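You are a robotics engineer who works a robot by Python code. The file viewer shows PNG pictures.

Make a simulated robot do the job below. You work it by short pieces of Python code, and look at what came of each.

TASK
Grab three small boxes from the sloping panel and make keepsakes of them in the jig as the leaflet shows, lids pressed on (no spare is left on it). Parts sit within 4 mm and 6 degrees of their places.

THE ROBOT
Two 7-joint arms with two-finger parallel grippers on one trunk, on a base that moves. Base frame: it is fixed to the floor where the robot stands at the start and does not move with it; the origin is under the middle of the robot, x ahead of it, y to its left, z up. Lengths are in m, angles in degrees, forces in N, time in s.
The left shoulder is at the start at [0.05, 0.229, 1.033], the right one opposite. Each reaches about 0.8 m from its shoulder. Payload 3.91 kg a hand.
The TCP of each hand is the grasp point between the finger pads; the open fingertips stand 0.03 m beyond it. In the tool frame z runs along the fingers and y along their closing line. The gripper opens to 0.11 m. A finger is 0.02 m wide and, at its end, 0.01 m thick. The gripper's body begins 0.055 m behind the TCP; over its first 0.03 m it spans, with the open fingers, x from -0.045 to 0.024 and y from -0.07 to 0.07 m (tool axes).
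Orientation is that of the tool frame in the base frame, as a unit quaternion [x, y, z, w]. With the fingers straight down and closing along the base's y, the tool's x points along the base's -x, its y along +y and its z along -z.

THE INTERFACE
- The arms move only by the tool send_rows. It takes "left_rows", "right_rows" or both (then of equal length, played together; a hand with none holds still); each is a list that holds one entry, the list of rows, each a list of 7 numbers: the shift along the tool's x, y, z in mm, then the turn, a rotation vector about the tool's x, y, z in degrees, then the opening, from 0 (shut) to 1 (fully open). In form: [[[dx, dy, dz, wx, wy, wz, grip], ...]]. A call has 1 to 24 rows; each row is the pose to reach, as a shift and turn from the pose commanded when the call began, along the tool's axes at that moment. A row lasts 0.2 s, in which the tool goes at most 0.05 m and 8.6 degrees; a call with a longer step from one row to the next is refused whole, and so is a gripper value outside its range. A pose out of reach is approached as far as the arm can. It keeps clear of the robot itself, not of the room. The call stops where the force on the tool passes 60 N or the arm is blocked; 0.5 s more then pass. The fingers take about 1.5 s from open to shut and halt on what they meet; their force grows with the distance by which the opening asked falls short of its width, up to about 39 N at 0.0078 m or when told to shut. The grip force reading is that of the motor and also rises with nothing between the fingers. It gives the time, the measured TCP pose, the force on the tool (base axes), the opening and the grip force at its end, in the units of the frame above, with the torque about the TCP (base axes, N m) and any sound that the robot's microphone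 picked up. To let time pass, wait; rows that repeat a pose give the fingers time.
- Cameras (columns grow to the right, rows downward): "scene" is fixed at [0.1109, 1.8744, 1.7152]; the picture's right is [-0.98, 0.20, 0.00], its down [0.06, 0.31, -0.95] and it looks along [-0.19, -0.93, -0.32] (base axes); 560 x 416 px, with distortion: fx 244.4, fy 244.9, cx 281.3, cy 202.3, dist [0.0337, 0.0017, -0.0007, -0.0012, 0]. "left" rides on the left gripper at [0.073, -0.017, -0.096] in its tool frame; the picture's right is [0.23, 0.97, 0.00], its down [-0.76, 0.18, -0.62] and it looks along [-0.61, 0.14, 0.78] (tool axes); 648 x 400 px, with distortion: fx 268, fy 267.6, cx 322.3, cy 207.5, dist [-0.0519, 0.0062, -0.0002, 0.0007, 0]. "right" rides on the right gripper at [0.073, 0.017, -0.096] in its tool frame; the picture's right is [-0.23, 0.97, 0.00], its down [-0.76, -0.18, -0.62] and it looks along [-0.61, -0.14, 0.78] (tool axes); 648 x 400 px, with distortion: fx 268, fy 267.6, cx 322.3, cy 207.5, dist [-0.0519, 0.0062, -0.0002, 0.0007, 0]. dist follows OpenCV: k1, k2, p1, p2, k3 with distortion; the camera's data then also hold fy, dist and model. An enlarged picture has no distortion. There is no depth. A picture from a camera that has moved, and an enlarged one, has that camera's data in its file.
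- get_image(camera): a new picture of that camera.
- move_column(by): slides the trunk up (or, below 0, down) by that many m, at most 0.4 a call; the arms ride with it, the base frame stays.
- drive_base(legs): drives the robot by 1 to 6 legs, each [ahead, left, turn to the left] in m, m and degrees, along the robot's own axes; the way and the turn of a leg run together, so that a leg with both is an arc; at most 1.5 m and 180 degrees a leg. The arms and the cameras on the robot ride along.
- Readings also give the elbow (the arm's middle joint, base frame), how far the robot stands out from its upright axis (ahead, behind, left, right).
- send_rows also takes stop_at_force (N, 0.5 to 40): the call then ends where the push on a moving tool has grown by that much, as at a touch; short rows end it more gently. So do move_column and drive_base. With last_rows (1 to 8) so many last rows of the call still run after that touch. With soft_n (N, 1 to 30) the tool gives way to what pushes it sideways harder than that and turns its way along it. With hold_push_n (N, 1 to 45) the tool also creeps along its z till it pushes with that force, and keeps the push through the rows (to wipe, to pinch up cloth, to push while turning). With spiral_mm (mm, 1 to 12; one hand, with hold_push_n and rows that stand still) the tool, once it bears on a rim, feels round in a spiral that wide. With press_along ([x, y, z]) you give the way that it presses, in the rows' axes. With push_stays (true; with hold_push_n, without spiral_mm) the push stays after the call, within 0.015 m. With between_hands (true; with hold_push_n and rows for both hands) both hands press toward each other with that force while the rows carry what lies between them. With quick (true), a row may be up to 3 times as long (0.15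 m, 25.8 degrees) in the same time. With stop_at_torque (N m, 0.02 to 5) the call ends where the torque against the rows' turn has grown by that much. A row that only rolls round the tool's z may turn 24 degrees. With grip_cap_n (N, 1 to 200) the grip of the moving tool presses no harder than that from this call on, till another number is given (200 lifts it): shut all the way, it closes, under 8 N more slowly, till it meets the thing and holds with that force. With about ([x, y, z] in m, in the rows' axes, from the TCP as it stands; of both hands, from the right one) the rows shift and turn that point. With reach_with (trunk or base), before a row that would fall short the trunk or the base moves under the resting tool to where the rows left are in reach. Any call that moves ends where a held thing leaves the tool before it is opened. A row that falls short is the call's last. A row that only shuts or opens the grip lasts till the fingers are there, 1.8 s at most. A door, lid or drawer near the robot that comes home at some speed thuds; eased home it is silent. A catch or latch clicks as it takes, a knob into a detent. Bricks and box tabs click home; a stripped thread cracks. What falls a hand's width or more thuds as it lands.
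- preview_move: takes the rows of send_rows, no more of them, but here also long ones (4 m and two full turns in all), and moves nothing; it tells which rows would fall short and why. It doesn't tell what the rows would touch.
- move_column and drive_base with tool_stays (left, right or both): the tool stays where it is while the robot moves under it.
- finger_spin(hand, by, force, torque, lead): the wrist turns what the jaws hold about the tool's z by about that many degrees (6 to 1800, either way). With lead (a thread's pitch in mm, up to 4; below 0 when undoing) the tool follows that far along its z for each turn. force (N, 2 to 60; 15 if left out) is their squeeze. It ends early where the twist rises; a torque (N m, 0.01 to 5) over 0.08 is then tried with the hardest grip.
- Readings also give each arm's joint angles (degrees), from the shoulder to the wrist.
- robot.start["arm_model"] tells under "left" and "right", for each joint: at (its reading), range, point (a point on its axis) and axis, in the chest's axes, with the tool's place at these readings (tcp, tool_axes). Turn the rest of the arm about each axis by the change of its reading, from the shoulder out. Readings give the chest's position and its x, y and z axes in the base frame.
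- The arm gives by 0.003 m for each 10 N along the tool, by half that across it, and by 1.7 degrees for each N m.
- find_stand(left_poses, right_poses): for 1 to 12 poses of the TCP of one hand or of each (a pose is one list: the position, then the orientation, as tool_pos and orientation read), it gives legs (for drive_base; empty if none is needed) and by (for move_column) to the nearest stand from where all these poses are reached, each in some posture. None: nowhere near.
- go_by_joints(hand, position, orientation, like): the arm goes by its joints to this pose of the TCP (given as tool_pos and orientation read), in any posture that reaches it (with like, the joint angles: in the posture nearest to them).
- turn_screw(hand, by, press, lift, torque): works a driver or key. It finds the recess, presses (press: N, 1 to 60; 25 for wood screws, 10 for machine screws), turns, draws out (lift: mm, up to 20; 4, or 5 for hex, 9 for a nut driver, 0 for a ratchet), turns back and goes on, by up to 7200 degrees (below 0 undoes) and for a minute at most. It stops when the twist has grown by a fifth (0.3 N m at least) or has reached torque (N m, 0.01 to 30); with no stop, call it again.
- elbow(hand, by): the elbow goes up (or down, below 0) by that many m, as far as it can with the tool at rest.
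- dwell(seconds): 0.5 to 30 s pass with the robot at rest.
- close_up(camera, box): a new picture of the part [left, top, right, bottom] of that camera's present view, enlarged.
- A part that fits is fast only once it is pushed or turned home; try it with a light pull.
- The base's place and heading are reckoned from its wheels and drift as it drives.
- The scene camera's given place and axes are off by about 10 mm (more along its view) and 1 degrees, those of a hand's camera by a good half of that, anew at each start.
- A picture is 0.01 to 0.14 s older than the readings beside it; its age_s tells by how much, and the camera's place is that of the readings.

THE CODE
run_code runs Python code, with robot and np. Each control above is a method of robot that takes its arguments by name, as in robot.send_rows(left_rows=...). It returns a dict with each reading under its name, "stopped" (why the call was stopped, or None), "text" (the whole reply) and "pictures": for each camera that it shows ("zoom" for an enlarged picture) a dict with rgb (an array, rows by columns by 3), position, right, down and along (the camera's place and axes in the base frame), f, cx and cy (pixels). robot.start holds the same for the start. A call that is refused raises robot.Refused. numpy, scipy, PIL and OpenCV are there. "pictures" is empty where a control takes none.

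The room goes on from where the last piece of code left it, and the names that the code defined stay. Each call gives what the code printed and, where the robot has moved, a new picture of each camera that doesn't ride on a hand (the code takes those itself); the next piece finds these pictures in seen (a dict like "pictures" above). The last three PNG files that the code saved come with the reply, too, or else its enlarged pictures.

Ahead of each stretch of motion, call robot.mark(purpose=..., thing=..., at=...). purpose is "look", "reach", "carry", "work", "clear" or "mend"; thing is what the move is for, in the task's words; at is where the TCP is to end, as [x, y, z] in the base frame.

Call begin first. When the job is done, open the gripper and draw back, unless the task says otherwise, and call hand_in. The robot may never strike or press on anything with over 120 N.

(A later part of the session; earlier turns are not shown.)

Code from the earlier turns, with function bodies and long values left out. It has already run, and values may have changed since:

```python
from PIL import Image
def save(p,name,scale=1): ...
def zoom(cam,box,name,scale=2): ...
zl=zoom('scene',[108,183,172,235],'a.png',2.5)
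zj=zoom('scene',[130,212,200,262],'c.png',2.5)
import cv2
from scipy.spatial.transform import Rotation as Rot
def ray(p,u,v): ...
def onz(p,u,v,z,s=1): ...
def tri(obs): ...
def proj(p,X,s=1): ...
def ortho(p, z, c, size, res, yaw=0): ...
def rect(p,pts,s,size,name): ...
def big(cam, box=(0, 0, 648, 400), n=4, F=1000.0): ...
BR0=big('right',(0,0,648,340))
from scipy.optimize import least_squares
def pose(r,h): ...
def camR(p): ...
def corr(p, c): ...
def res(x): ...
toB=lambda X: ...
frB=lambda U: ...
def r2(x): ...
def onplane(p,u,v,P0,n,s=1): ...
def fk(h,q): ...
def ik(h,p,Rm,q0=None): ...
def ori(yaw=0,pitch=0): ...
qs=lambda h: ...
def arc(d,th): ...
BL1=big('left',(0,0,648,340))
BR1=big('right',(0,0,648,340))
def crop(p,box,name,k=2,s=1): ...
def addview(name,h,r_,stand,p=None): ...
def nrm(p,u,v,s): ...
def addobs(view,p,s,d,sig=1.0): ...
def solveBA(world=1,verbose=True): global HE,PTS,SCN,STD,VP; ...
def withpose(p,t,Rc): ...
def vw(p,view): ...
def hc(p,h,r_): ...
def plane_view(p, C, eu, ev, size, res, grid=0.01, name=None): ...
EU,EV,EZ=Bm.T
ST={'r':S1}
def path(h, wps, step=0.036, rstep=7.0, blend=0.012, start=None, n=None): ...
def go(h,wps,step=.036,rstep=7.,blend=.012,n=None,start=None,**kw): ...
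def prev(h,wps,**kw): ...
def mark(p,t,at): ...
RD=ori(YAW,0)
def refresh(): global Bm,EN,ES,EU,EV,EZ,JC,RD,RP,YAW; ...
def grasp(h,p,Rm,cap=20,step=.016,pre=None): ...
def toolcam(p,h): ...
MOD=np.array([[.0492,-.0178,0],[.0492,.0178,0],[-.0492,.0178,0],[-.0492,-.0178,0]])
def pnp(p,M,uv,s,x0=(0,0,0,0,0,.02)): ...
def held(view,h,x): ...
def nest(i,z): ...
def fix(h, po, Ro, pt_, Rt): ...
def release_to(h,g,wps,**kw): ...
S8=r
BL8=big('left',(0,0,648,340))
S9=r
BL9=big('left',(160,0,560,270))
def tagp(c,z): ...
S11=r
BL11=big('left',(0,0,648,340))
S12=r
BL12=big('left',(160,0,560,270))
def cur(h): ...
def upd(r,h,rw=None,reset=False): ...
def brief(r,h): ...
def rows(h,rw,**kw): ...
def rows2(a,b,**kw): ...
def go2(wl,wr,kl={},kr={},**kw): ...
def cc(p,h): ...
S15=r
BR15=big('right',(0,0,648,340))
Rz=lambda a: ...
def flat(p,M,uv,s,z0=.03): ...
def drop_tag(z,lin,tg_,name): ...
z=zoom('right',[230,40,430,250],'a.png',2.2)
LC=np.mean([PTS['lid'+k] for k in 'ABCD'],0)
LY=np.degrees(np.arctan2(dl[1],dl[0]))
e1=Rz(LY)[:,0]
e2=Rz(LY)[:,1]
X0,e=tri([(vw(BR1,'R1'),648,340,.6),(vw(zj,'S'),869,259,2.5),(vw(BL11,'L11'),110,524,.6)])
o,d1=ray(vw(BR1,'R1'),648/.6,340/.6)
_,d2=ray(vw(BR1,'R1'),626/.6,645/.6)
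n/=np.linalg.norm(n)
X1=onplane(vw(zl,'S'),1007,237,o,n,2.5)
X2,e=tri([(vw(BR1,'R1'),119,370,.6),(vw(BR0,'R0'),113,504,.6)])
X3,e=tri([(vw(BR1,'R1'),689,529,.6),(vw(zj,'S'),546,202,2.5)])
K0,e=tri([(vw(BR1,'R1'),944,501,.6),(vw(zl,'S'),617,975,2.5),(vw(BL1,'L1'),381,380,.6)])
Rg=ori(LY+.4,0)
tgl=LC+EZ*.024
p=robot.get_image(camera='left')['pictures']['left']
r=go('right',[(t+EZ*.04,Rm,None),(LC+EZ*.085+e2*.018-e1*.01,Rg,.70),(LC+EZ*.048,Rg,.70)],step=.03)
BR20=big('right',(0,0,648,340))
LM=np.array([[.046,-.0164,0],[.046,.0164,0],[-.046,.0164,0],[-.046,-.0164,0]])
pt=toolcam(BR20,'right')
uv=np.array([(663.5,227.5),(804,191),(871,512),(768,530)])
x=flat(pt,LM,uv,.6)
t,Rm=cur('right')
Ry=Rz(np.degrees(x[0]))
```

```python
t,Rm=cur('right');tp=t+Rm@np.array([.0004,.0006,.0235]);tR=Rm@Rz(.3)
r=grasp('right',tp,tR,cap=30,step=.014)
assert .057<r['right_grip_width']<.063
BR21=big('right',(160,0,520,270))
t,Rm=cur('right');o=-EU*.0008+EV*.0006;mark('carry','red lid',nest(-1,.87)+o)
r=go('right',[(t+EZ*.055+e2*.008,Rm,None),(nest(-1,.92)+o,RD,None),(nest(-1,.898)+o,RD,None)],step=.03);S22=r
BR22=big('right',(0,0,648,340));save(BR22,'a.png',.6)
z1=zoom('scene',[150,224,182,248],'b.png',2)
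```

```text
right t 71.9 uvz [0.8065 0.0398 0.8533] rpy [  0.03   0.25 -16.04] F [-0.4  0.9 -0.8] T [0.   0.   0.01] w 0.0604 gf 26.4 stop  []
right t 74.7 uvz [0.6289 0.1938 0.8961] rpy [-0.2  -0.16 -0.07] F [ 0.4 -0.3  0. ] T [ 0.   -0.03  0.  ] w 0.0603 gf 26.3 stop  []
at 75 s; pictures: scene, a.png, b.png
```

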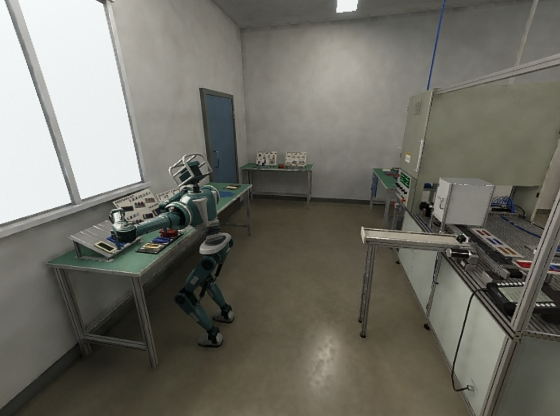

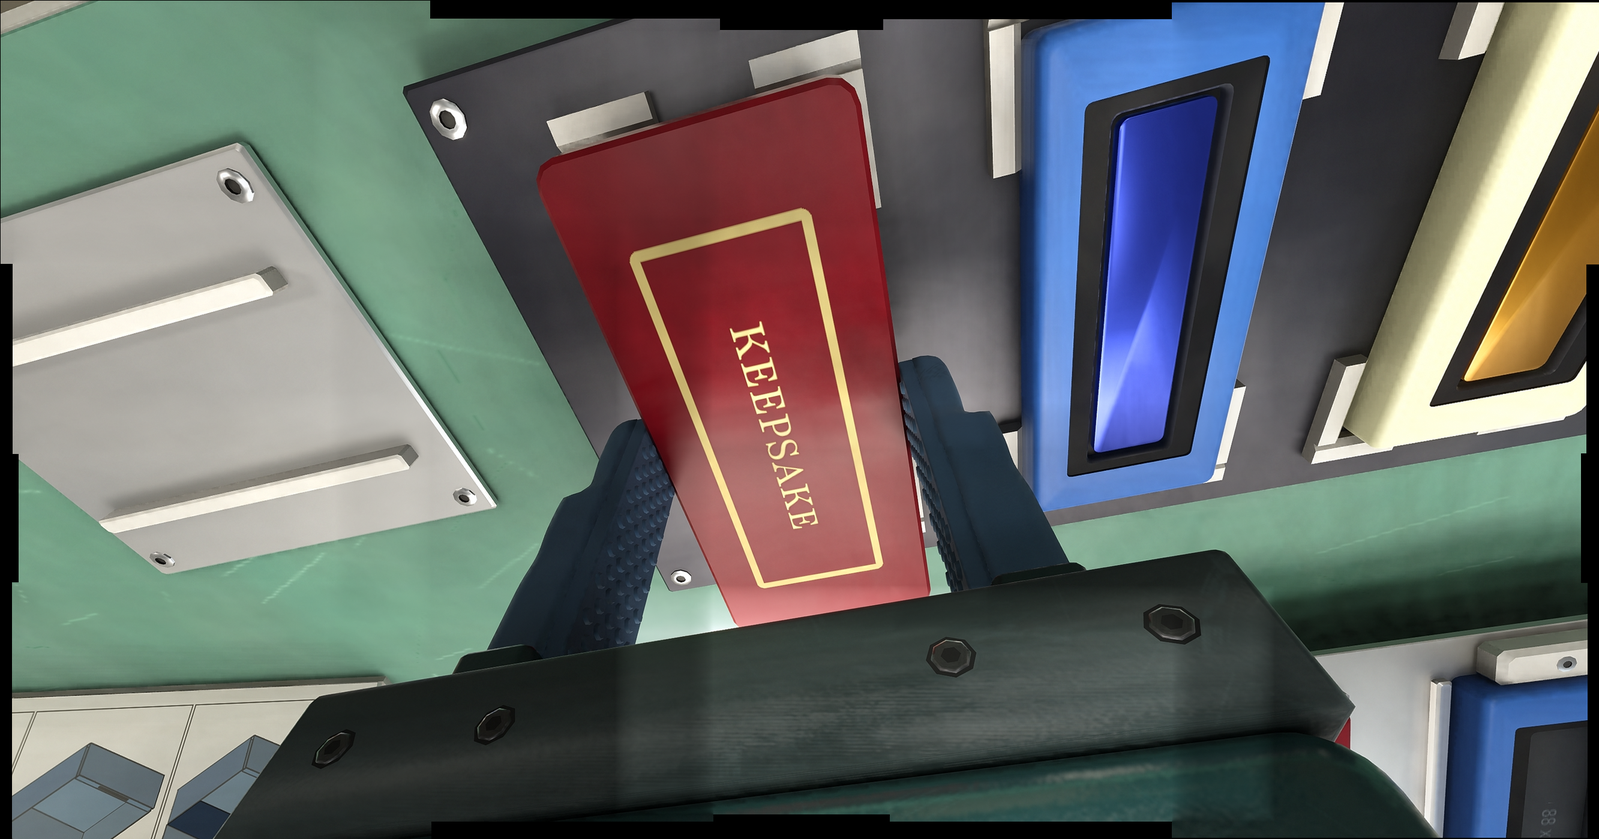

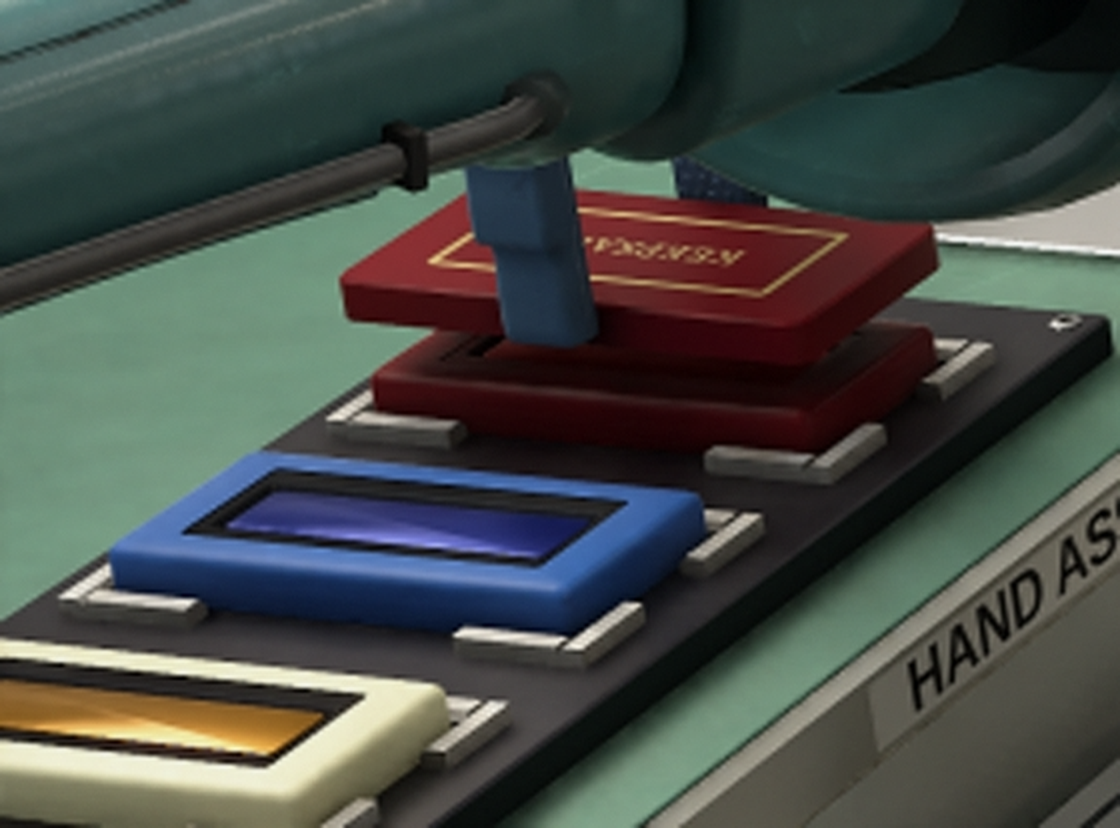

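```python
from scipy.ndimage import map_coordinates,gaussian_filter
def rectE(a,b,m=.004,z=0): return [([a,-b+m,z],[a,b-m,z]),([-a,-b+m,z],[-a,b-m,z]),([-a+m,b,z],[a-m,b,z]),([-a+m,-b,z],[a-m,-b,z])]
def edgefit(p,E,x0,rng=(8,4,3),tilt=None,name=None,thr=6,ds=.0015,quiet=False):
    im=gaussian_filter(p['rgb'].astype(np.float32),(.8,.8,0));H,W=im.shape[:2];P=[];D=[]
    for a,b in E:
        a,b=np.array(a,float),np.array(b,float);n=max(3,int(np.linalg.norm(b-a)/ds));P+=list(np.linspace(a,b,n));D+=[(b-a)/np.linalg.norm(b-a)]*n
    P,D=np.array(P),np.array(D);x=np.array(x0,float);pr=lambda x,Q:proj(p,Rot.from_rotvec(x[:3]).apply(Q)+x[3:])
    for R_ in rng:
        uv=pr(x,P);tg_=pr(x,P+D*.001)-uv;tg_/=np.linalg.norm(tg_,axis=1)[:,None];N=np.c_[-tg_[:,1],tg_[:,0]]
        s=np.arange(-R_-1,R_+1.01,.25);Q=uv[:,None]+s[None,:,None]*N[:,None]
        pf=np.stack([map_coordinates(im[...,c],[Q[...,1],Q[...,0]],order=1) for c in range(3)],-1)
        g=np.linalg.norm(pf[:,8:]-pf[:,:-8],axis=-1)/2;k=g.argmax(1);ss=s[4:-4]
        ok=(g.max(1)>thr)&(k>0)&(k<len(ss)-1)&(uv[:,0]>12)&(uv[:,0]<W-12)&(uv[:,1]>12)&(uv[:,1]<H-12)&(pf.sum(-1).min(1)>3)
        T=uv+ss[k][:,None]*N
        def f(x):
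            r=((pr(x,P[ok])-T[ok])*N[ok]).sum(1)
            return r if tilt is None else np.r_[r,(x[:2]-tilt)*3e4]
        q=least_squares(f,x,loss='cauchy',f_scale=max(.7,R_/4),x_scale=.001);x=q.x
    rr=np.abs(q.fun[:ok.sum()])
    if not quiet:print('rot',np.degrees(x[:3]).round(2),'pos mm',(x[3:]*1000).round(2),'n',(rr<1.5).sum(),'/',len(P),'med',np.median(rr).round(2))
    if name:
        o=p['rgb'].copy()
        for u in pr(x,P): cv2.circle(o,(int(round(u[0])),int(round(u[1]))),1,(0,255,0),-1)
        Image.fromarray(o).save(name)
    return x
JE=[]
for i in(-1,0,1):
    for su in(-1,1):
        for sv in(-1,1):
            c=.0982*i;JE+=[([su*.0718,c+sv*.014,0],[su*.0718,c+sv*.034,0]),([su*.038,c+sv*.0357,0],[su*.063,c+sv*.0357,0])]
BE=rectE(.0492,.0178);LE=rectE(.046,.0164,.002)
def T4(x): M=np.eye(4);M[:3,:3]=Rot.from_rotvec(x[:3]).as_matrix();M[:3,3]=x[3:];return M
def X6(M): return np.r_[Rot.from_matrix(M[:3,:3]).as_rotvec(),M[:3,3]]
def show(n,M): x=X6(M);print(n,'rot',np.degrees(x[:3]).round(2),'mm',(x[3:]*1000).round(2))
ZB=np.mean([PTS['b%d'%i][2] for i in range(1,6)]);print(ZB)
def jig0(t,Rm): return np.r_[Rot.from_matrix(Rm.T@RD).as_rotvec(),Rm.T@(nest(0,ZB)-t)]
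JM={k:RD.T@(X-nest(0,ZB)) for k,X in PTS.items()}
pt=toolcam(BR22,'right');d={'jNR':(447,120),'jFR':(681,578.5),'rNL':(234,186),'rFL':(464,498),'rFR':(160.5,560.5),'sB':(1568,663)}
xj=pnp(pt,np.array([JM[k] for k in d]),np.array(list(d.values())),.6,jig0(*cur('right')));show('by pose',T4(jig0(*cur('right'))))
xj2=edgefit(pt,JE,xj,rng=(4,3,2))
xl=edgefit(pt,LE,pnp(pt,LM,np.array([(641,262),(802,220),(877,564),(765,582.5)]),.6),rng=(3,2))
xb=edgefit(pt,BE,pnp(pt,MOD,np.array([(1086,105),(1270,55),(1190,454),(1067,477)]),.6),rng=(6,3),tilt=xj2[:2]);show('blue in jig',np.linalg.inv(T4(xj2))@T4(xb))
print('-- earlier picture');pz=toolcam(z,'right')
xr=edgefit(pz,BE,np.r_[0,0,flat(pz,MOD[[0,1,3]],np.array([(390,215),(697,135),(619,814)]),2.2)],rng=(3,2),tilt=np.zeros(2),thr=3)
xj3=edgefit(pz,JE,xr+[0,0,0,-.0005,.0978,.009],rng=(5,3,2),tilt=np.zeros(2),name='a.png');RinJ=np.linalg.inv(T4(xj3))@T4(xr);show('red in jig',RinJ)
p15=toolcam(BR15,'right');xj4=edgefit(p15,JE,jig0(*pose(S15,'right')),rng=(8,4,2))
for i in(0,-1):
    x_=edgefit(p15,BE,X6(T4(xj4)@T4(np.r_[0,0,0,0,.0982*i,-.0095])),rng=(8,4,2),tilt=xj4[:2],thr=3);show('box%d in jig'%i,np.linalg.inv(T4(xj4))@T4(x_))
show('red box in tool',T4(xj2)@RinJ)
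```

```text
0.834212880079454
rot [-0.14  0.06  0.01] pos mm [-0.5  96.45 62.11] res 1.0
by pose rot [-0.08  0.06 -0.03] mm [-1.09 97.47 62.89]
rot [-0.15  0.25  0.09] pos mm [-0.89 96.78 61.7 ] n 160 / 348 med 0.28
rot [-0.76 -0.38 -0.11] pos mm [-0.13  0.07 23.87] res 0.1
rot [ 0.03 -0.4   0.03] pos mm [-0.12 -0.22 23.95] n 154 / 154 med 0.21
rot [-0.1   0.04 -0.08] pos mm [-1.71 96.12 51.66] res 0.3
rot [-0.15  0.25 -0.16] pos mm [-1.12 95.42 50.39] n 156 / 156 med 0.25
blue in jig rot [ 0.    0.   -0.25] mm [ -0.18  -1.34 -11.31]
-- earlier picture
yaw 0.22 pos mm [-1.62 -0.36 32.06] res 1.1
rot [0.   0.   0.43] pos mm [-1.36 -0.48 31.3 ] n 101 / 156 med 0.24
rot [-0.   -0.    0.19] pos mm [-3.57 96.62 42.73] n 70 / 348 med 0.22
red in jig rot [0.   0.   0.24] mm [  1.9  -97.11 -11.44]
rot [-0.01 -0.06  0.43] pos mm [  1.29 -99.37  52.29] n 206 / 348 med 0.26
rot [-0.01 -0.06  0.21] pos mm [  1.06 -99.09  41.15] n 156 / 156 med 0.24
box0 in jig rot [-0.    0.   -0.22] mm [ -0.25   0.28 -11.15]
rot [-0.01 -0.06  0.36] pos mm [  -1.06 -201.42   45.92] n 129 / 156 med 0.02
box-1 in jig rot [-0.    0.   -0.07] mm [  -3.13 -102.03   -6.4 ]
red box in tool rot [-0.15  0.25  0.33] mm [ 1.11 -0.35 50.51]
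at 75 s; pictures: a.png
```

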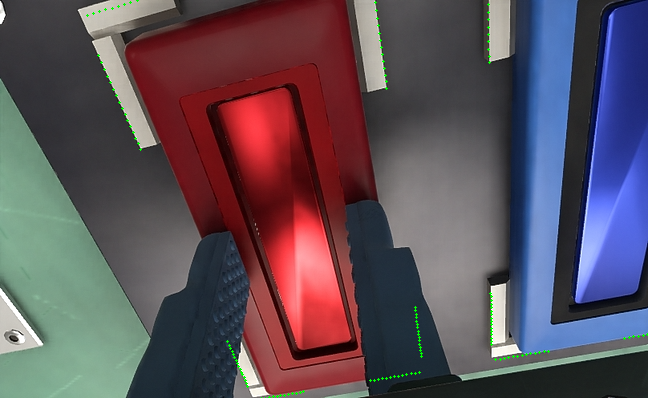

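```python
BE=rectE(.0496,.01795);LE=rectE(.0463,.0165,.002)
def inj(p,h,r_,idx,thr=3):
    pt=toolcam(p,h);x0=jig0(*pose(r_,h));xj=edgefit(pt,JE,x0,rng=(12,6,3,2),tilt=x0[:2],quiet=True)
    for i,o in idx:
        x_=edgefit(pt,BE,X6(T4(xj)@T4(np.r_[0,0,0,o[0],.0982*i+o[1],-.010])),rng=(6,3,2),tilt=xj[:2],thr=thr,quiet=True);show('  box%d in jig'%i,np.linalg.inv(T4(xj))@T4(x_))
for n,p,h,r_,idx in[('L12',BL12,'left',S12,[(-1,(.0005,.0007))]),('L9',BL9,'left',S9,[(0,(-.0007,-.0007))]),('L11',BL11,'left',S11,[(0,(-.0007,-.0007))]),('R15',BR15,'right',S15,[(1,(0,0)),(0,(-.0007,-.0007)),(-1,(.0005,.0007))]),('R22',BR22,'right',S22,[(0,(-.0007,-.0007)),(1,(0,0))]),('L8',BL8,'left',S8,[(1,(0,0))])]:
    print(n);inj(p,h,r_,idx)
xl=edgefit(pt,LE,xl,rng=(3,2));edgefit(toolcam(BR21,'right'),LE,xl,rng=(4,2));
edgefit(toolcam(BR20,'right'),LE,[0,0,.004,.0002,.0006,.047],rng=(4,2));
```

```text
L12
  box-1 in jig rot [ 0.   -0.   -0.07] mm [  0.03 -97.28 -10.26]
L9
  box0 in jig rot [-0.    0.   -0.28] mm [ -0.8   -0.71 -10.09]
L11
  box0 in jig rot [-0.   -0.   -0.12] mm [ -0.85  -1.23 -10.33]
R15
  box1 in jig rot [0.  0.  0.2] mm [  0.52  98.7  -10.48]
  box0 in jig rot [ 0.    0.   -0.18] mm [ -0.82  -0.67 -10.05]
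  box-1 in jig rot [-0.  0. -0.] mm [  -3.9  -104.03   -5.08]
R22
  box0 in jig rot [ 0.   0.  -0.2] mm [ -0.85  -0.73 -10.14]
  box1 in jig rot [-0.   -0.    0.17] mm [  0.62  98.75 -10.21]
L8
  box1 in jig rot [-0.    0.    0.18] mm [  0.47  98.36 -10.5 ]
rot [ 0.04 -0.36  0.05] pos mm [-0.58 -0.36 24.71] n 156 / 156 med 0.18
rot [ 0.13 -0.37  0.04] pos mm [-0.59 -0.36 24.75] n 156 / 156 med 0.23
rot [ 0.17 -0.36  0.3 ] pos mm [ 0.06  0.4  47.56] n 156 / 156 med 0.19
at 75 s; pictures: none, as the robot has not moved
```

```python
t,Rm=cur('right');mark('carry','red lid',t-EZ*.025)
rw=[[-.1*k,-.2*k,dz,-.2*k,.5*k,0,0] for dz,k in[(4,.5),(9,1),(13,1),(16,1),(19,1),(22,1),(24.5,1),(27,1)]]
r=rows('right',rw,stop_at_force=8);S23=r
BR23=big('right',(100,0,560,270));save(BR23,'a.png',.7)
z1=zoom('scene',[150,224,182,248],'b.png',2)
def lidstate(p,h,r_,xl0):
    pt=toolcam(p,h);x0=jig0(*pose(r_,h));xj=edgefit(pt,JE,x0,rng=(12,6,3,2),tilt=x0[:2]);xl=edgefit(pt,LE,xl0,rng=(6,3,2));show('lid in jig',np.linalg.inv(T4(xj))@T4(xl));return xl
xl=lidstate(BR23,'right',r,xl)
```

```text
right t 76.6 uvz [0.6296 0.1945 0.8725] rpy [0.07 0.25 0.04] F [-0.1 -0.6  1.3] T [-0.09  0.01  0.01] w 0.0603 gf 26.0 stop  ['heard: snap']
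rot [ 0.07 -0.25  0.15] pos mm [-1.21 96.75 37.92] n 122 / 348 med 0.25
rot [ 0.05 -0.38  0.06] pos mm [-0.56 -0.35 24.66] n 156 / 156 med 0.23
lid in jig rot [-0.02 -0.13 -0.09] mm [  0.34 -97.13 -13.15]
at 77 s; pictures: scene, a.png, b.png
```

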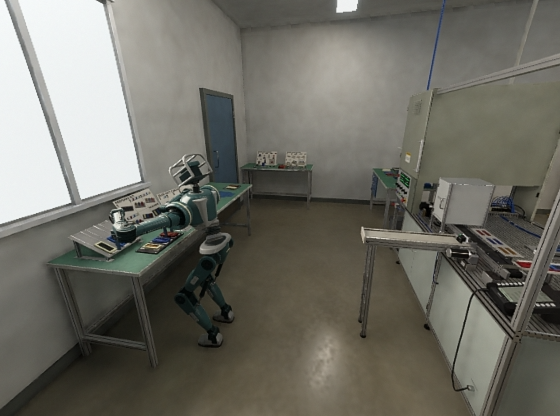

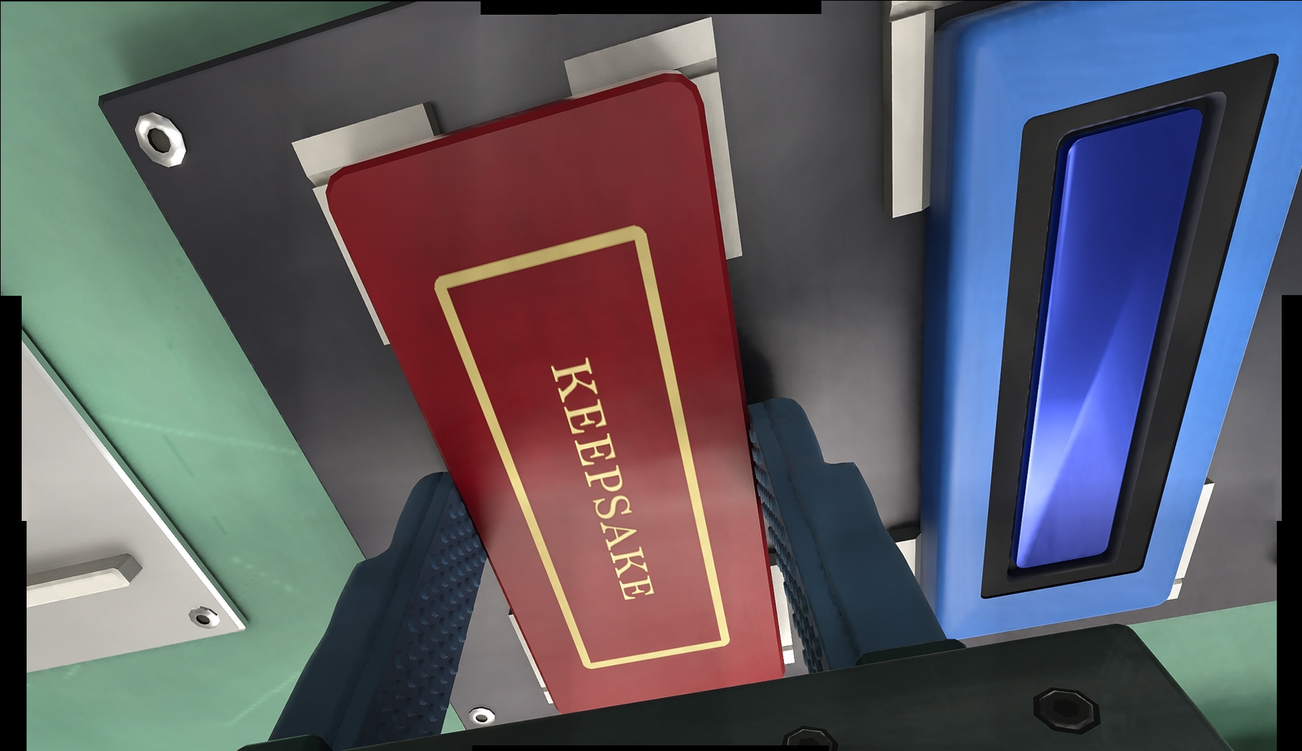

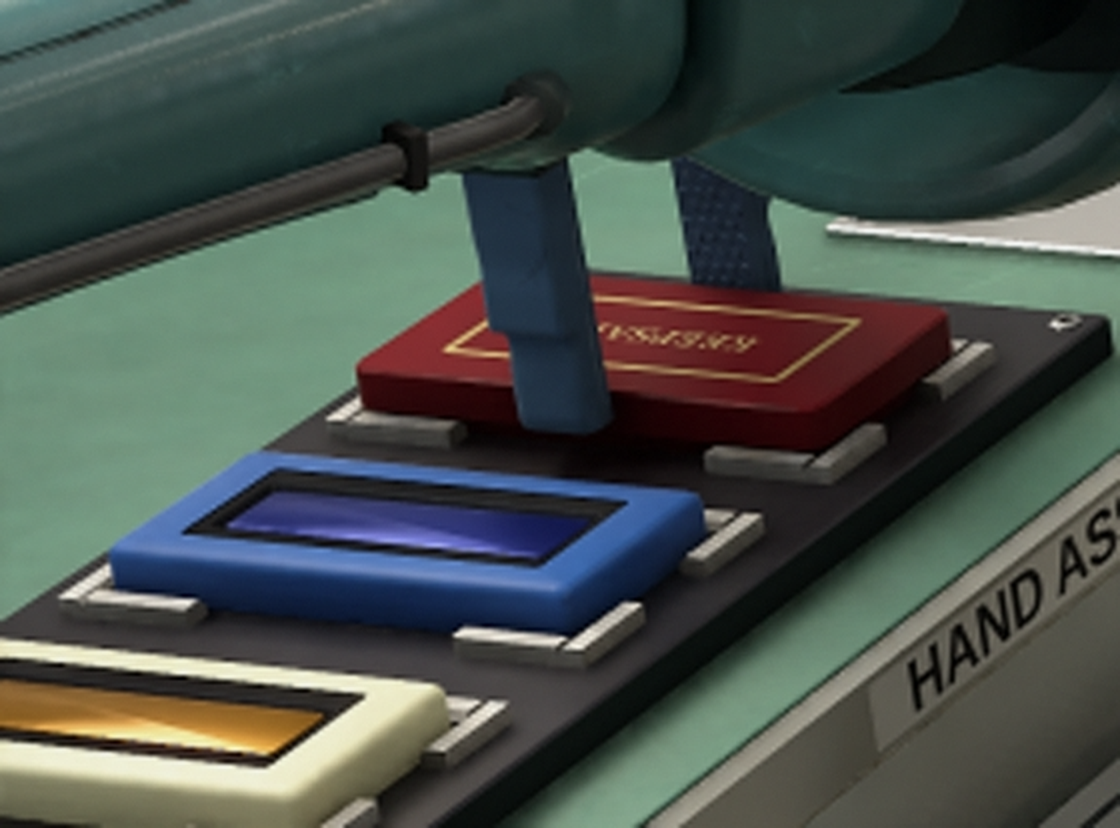

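```python
upd(ST['r'],'right',reset=True)
t,Rm=cur('right');mark('work','red lid',t)
r=rows('right',[[0,0,2.5,0,0,0,0],[0,0,5,0,0,0,0],[0,0,7,0,0,0,0]],stop_at_force=18);upd(r,'right',reset=True)
p=big('right',(100,0,560,270));xl=lidstate(p,'right',r,xl)
za=zoom('scene',[156,229,180,243],'a.png',2)
r=rows('right',[[0,0,-1.5,0,0,0,0],[0,0,-3.2,0,0,0,0]])
p=big('right',(100,0,560,270));xl=lidstate(p,'right',r,xl)
zb=zoom('scene',[156,229,180,243],'b.png',2)
g_=lambda q:(255*(q['rgb']/255.)**.55).astype(np.uint8)
Image.fromarray(np.vstack([g_(za)[60:360],g_(zb)[60:360]])).resize((1120,1200),Image.LANCZOS).save('a.png')
import os;os.remove('b.png')
```

```text
right t 77.4 uvz [0.6296 0.1944 0.872 ] rpy [0.07 0.25 0.04] F [-1.9 -2.4 17.3] T [-0.1  0.1  0. ] w 0.0603 gf 26.5 stop  []
rot [ 0.07 -0.25  0.16] pos mm [-1.17 96.99 37.26] n 120 / 348 med 0.28
rot [ 0.05 -0.38  0.05] pos mm [-0.56 -0.37 24.68] n 156 / 156 med 0.24
lid in jig rot [-0.02 -0.14 -0.11] mm [  0.29 -97.37 -12.47]
right t 77.9 uvz [0.6296 0.1944 0.872 ] rpy [0.07 0.25 0.04] F [-1.4 -3.3 11.9] T [-0.09  0.03 -0.01] w 0.0603 gf 26.8 stop  []
rot [ 0.07 -0.25  0.16] pos mm [-1.14 96.99 37.24] n 123 / 348 med 0.25
rot [ 0.13 -0.35  0.05] pos mm [-0.58 -0.37 24.7 ] n 156 / 156 med 0.24
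lid in jig rot [ 0.07 -0.1  -0.11] mm [  0.23 -97.38 -12.44]
at 78 s; pictures: scene, a.png
```

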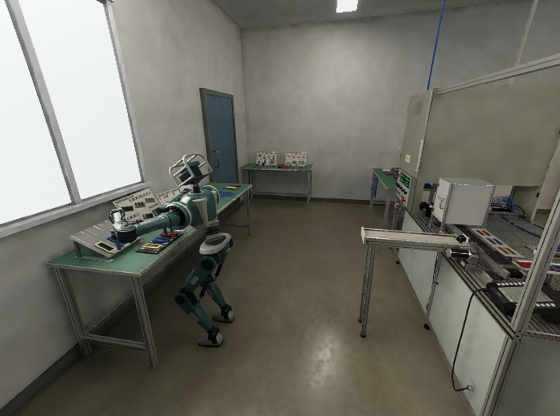

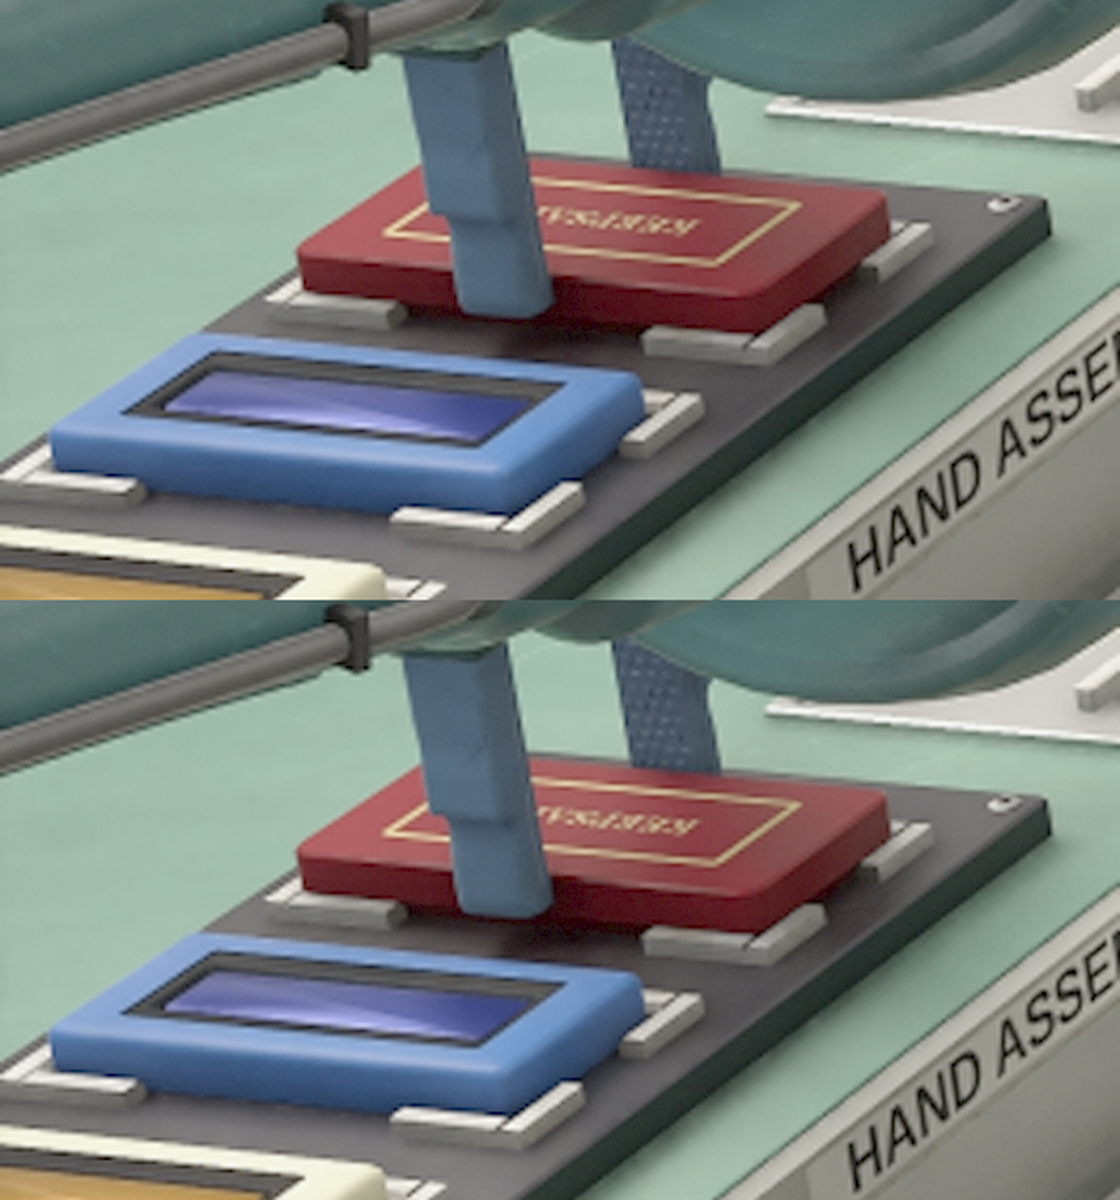

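```python
r=rows('right',[[0,0,-4,0,0,0,0],[0,0,-7.5,0,0,0,0]])
p=big('right',(100,0,560,270));xl=lidstate(p,'right',r,xl)
zb=zoom('scene',[156,229,180,243],'a.png',2)
Image.fromarray(np.vstack([g_(za)[60:360],g_(zb)[60:360]])).resize((1120,1200),Image.LANCZOS).save('a.png')
```

```text
right t 78.6 uvz [0.6296 0.1934 0.8742] rpy [0.18 0.27 0.04] F [ 0.2  0.2 -0.9] T [-0.02  0.01 -0.02] w 0.0603 gf 26.1 stop  []
rot [ 0.18 -0.27  0.13] pos mm [-1.1  96.85 40.41] n 105 / 348 med 0.34
rot [ 0.14 -0.36  0.05] pos mm [-0.58 -0.36 24.69] n 156 / 156 med 0.24
lid in jig rot [-0.04 -0.09 -0.08] mm [  0.23 -97.25 -15.42]
at 79 s; pictures: scene, a.png
```

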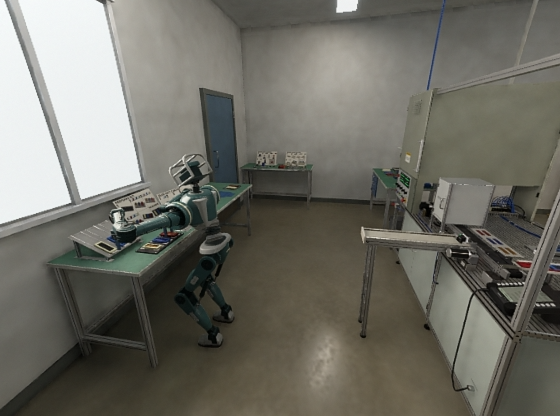

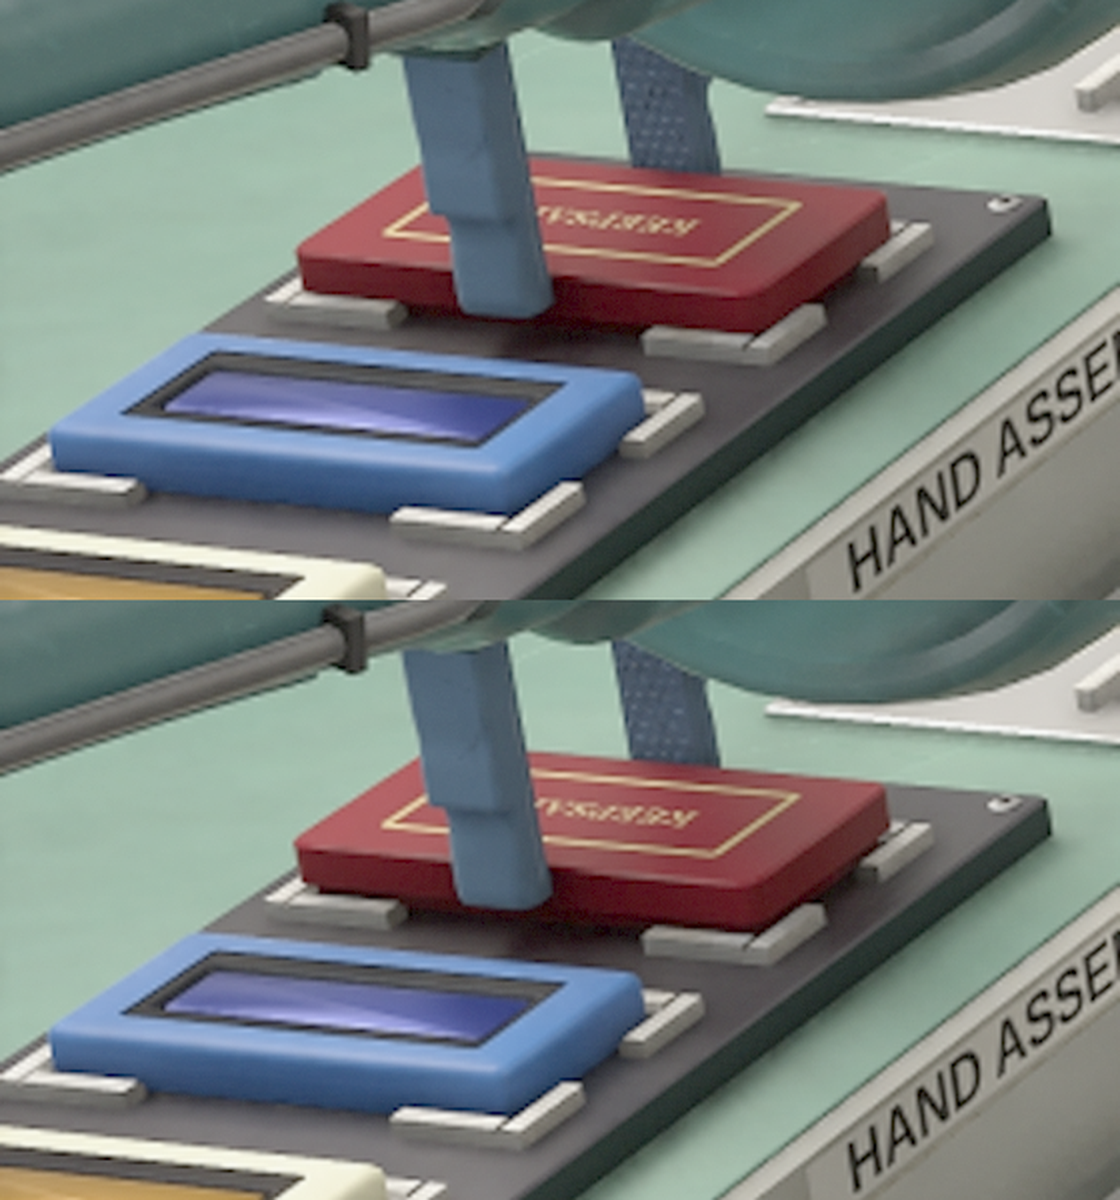

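```python
def prof(q,x0,x1,y0,y1,slope=.085):
    xs=np.arange(x0,x1);return np.array([[map_coordinates(q['rgb'][...,c].astype(float),[y+slope*(xs-x0),xs],order=1).mean() for c in range(3)] for y in range(y0,y1)])
A=prof(za,282,316,208,234);B=prof(zb,282,316,208,234)
for y,a1,b1 in zip(range(208,234),A,B):print(y,a1.round(0),b1.round(0))
Image.fromarray(np.vstack([g_(za)[170:250,130:440],g_(zb)[170:250,130:440]])).resize((1550,800),Image.LANCZOS).save('a.png')
```

```text
208 [26.  1.  3.] [27.  2.  4.]
209 [25.  2.  3.] [27.  2.  3.]
210 [24.  1.  3.] [27.  2.  3.]
211 [24.  1.  3.] [26.  2.  3.]
212 [24.  1.  3.] [26.  2.  4.]
213 [24.  1.  3.] [23.  2.  4.]
214 [24.  1.  3.] [19.  1.  2.]
215 [24.  2.  3.] [15.  1.  1.]
216 [24.  2.  4.] [14.  1.  1.]
217 [22.  2.  3.] [13.  1.  1.]
218 [18.  1.  2.] [13.  1.  2.]
219 [13.  1.  1.] [12.  1.  2.]
220 [10.  0.  1.] [10.  1.  2.]
221 [9. 1. 1.] [7. 1. 2.]
222 [8. 1. 1.] [5. 1. 1.]
223 [8. 1. 1.] [4. 1. 2.]
224 [8. 2. 2.] [4. 1. 2.]
225 [7. 3. 3.] [5. 2. 2.]
226 [7. 3. 4.] [6. 2. 3.]
227 [7. 3. 4.] [6. 3. 3.]
228 [7. 4. 4.] [8. 4. 4.]
229 [8. 5. 5.] [9. 5. 6.]
230 [10.  6.  7.] [11.  7.  7.]
231 [12.  8.  9.] [13.  8.  9.]
232 [14. 10. 11.] [14. 10. 11.]
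233 [16. 12. 13.] [16. 11. 12.]
at 79 s; pictures: a.png
```

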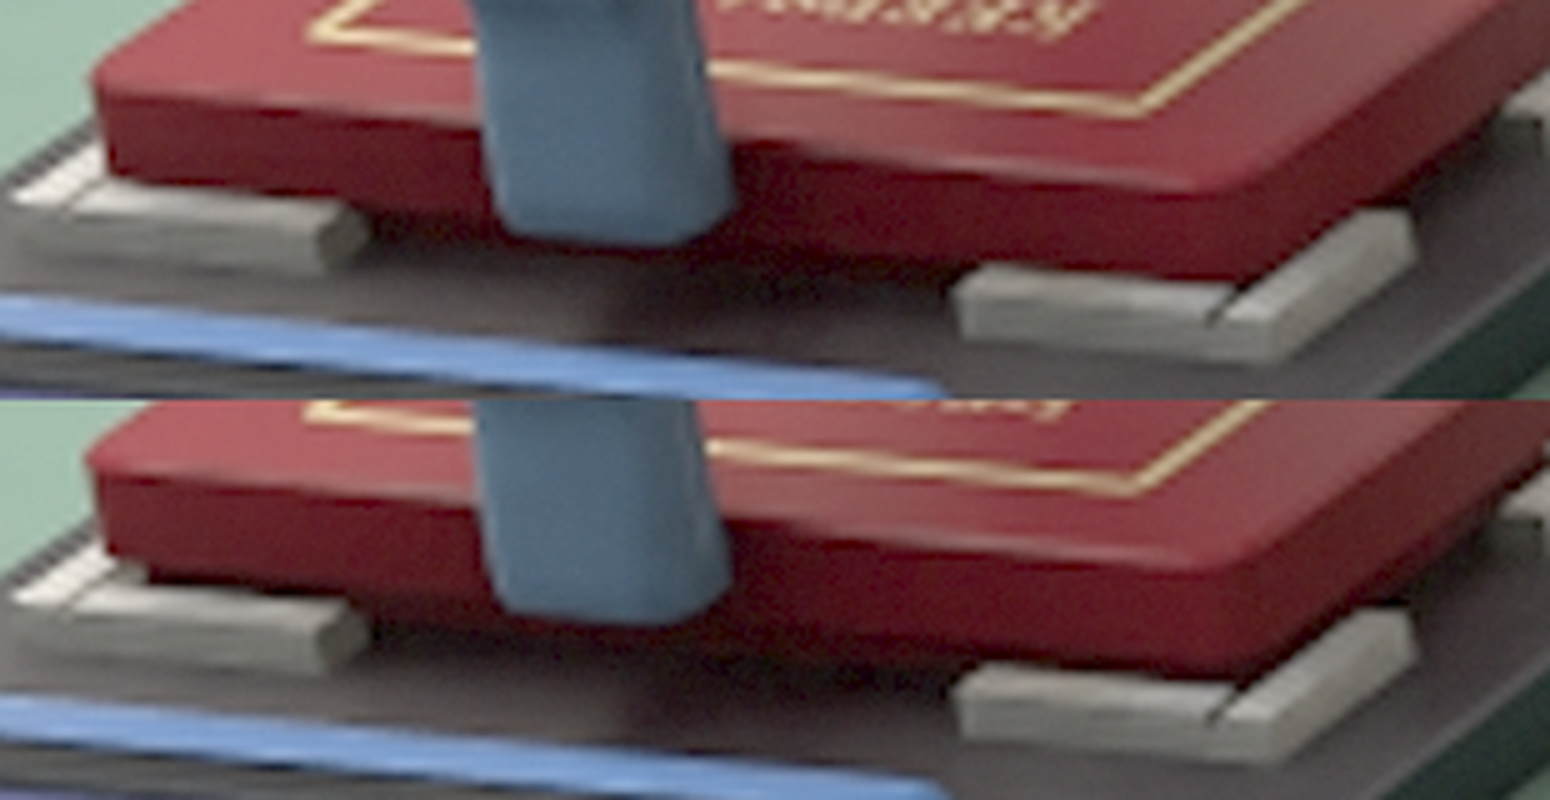

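```python
mark('work','red lid',cur('right')[0]-EZ*.003)
r=rows('right',[[0,0,1.8,0,0,0,0],[0,0,3.3,0,0,0,0]],stop_at_force=6);upd(r,'right',reset=True)
mark('clear','red lid',cur('right')[0]);r=rows('right',[[0,0,0,0,0,0,.72]])
p=big('right',(100,0,560,270));xl=lidstate(p,'right',r,xl)
BS=big('scene',(150,140,560,416),n=4,F=900.);BSc=vw(BS,'S')
zq=zoom('scene',[340,150,440,260],'a.png',2.5)
_=plane_view(BSc,frB([-.6,-1.2,0]),EU,EV,(5,3.8),.004,grid=.25,name='b.png')
_=plane_view(BSc,frB([-.6,-1.2,.818]),EU,EV,(5,3.8),.004,grid=.25,name='c.png')
```

```text
right t 79.3 uvz [0.6295 0.1939 0.871 ] rpy [0.38 0.43 0.04] F [-0.2  0.3 -1. ] T [-0.01 -0.   -0.01] w 0.0603 gf 26.1 stop  []
right t 79.8 uvz [0.6302 0.1938 0.8706] rpy [0.18 0.27 0.04] F [-0.5 -0.6  0. ] T [0.02 0.01 0.  ] w 0.0795 gf 0.0 stop  []
rot [ 0.18 -0.27  0.13] pos mm [-1.01 97.18 36.82] n 131 / 348 med 0.28
rot [ 0.19 -0.47  0.06] pos mm [-0.58 -0.3  23.94] n 156 / 156 med 0.23
lid in jig rot [ 0.01 -0.19 -0.07] mm [  0.15 -97.51 -12.58]
at 80 s; pictures: scene, a.png, b.png, c.png
```

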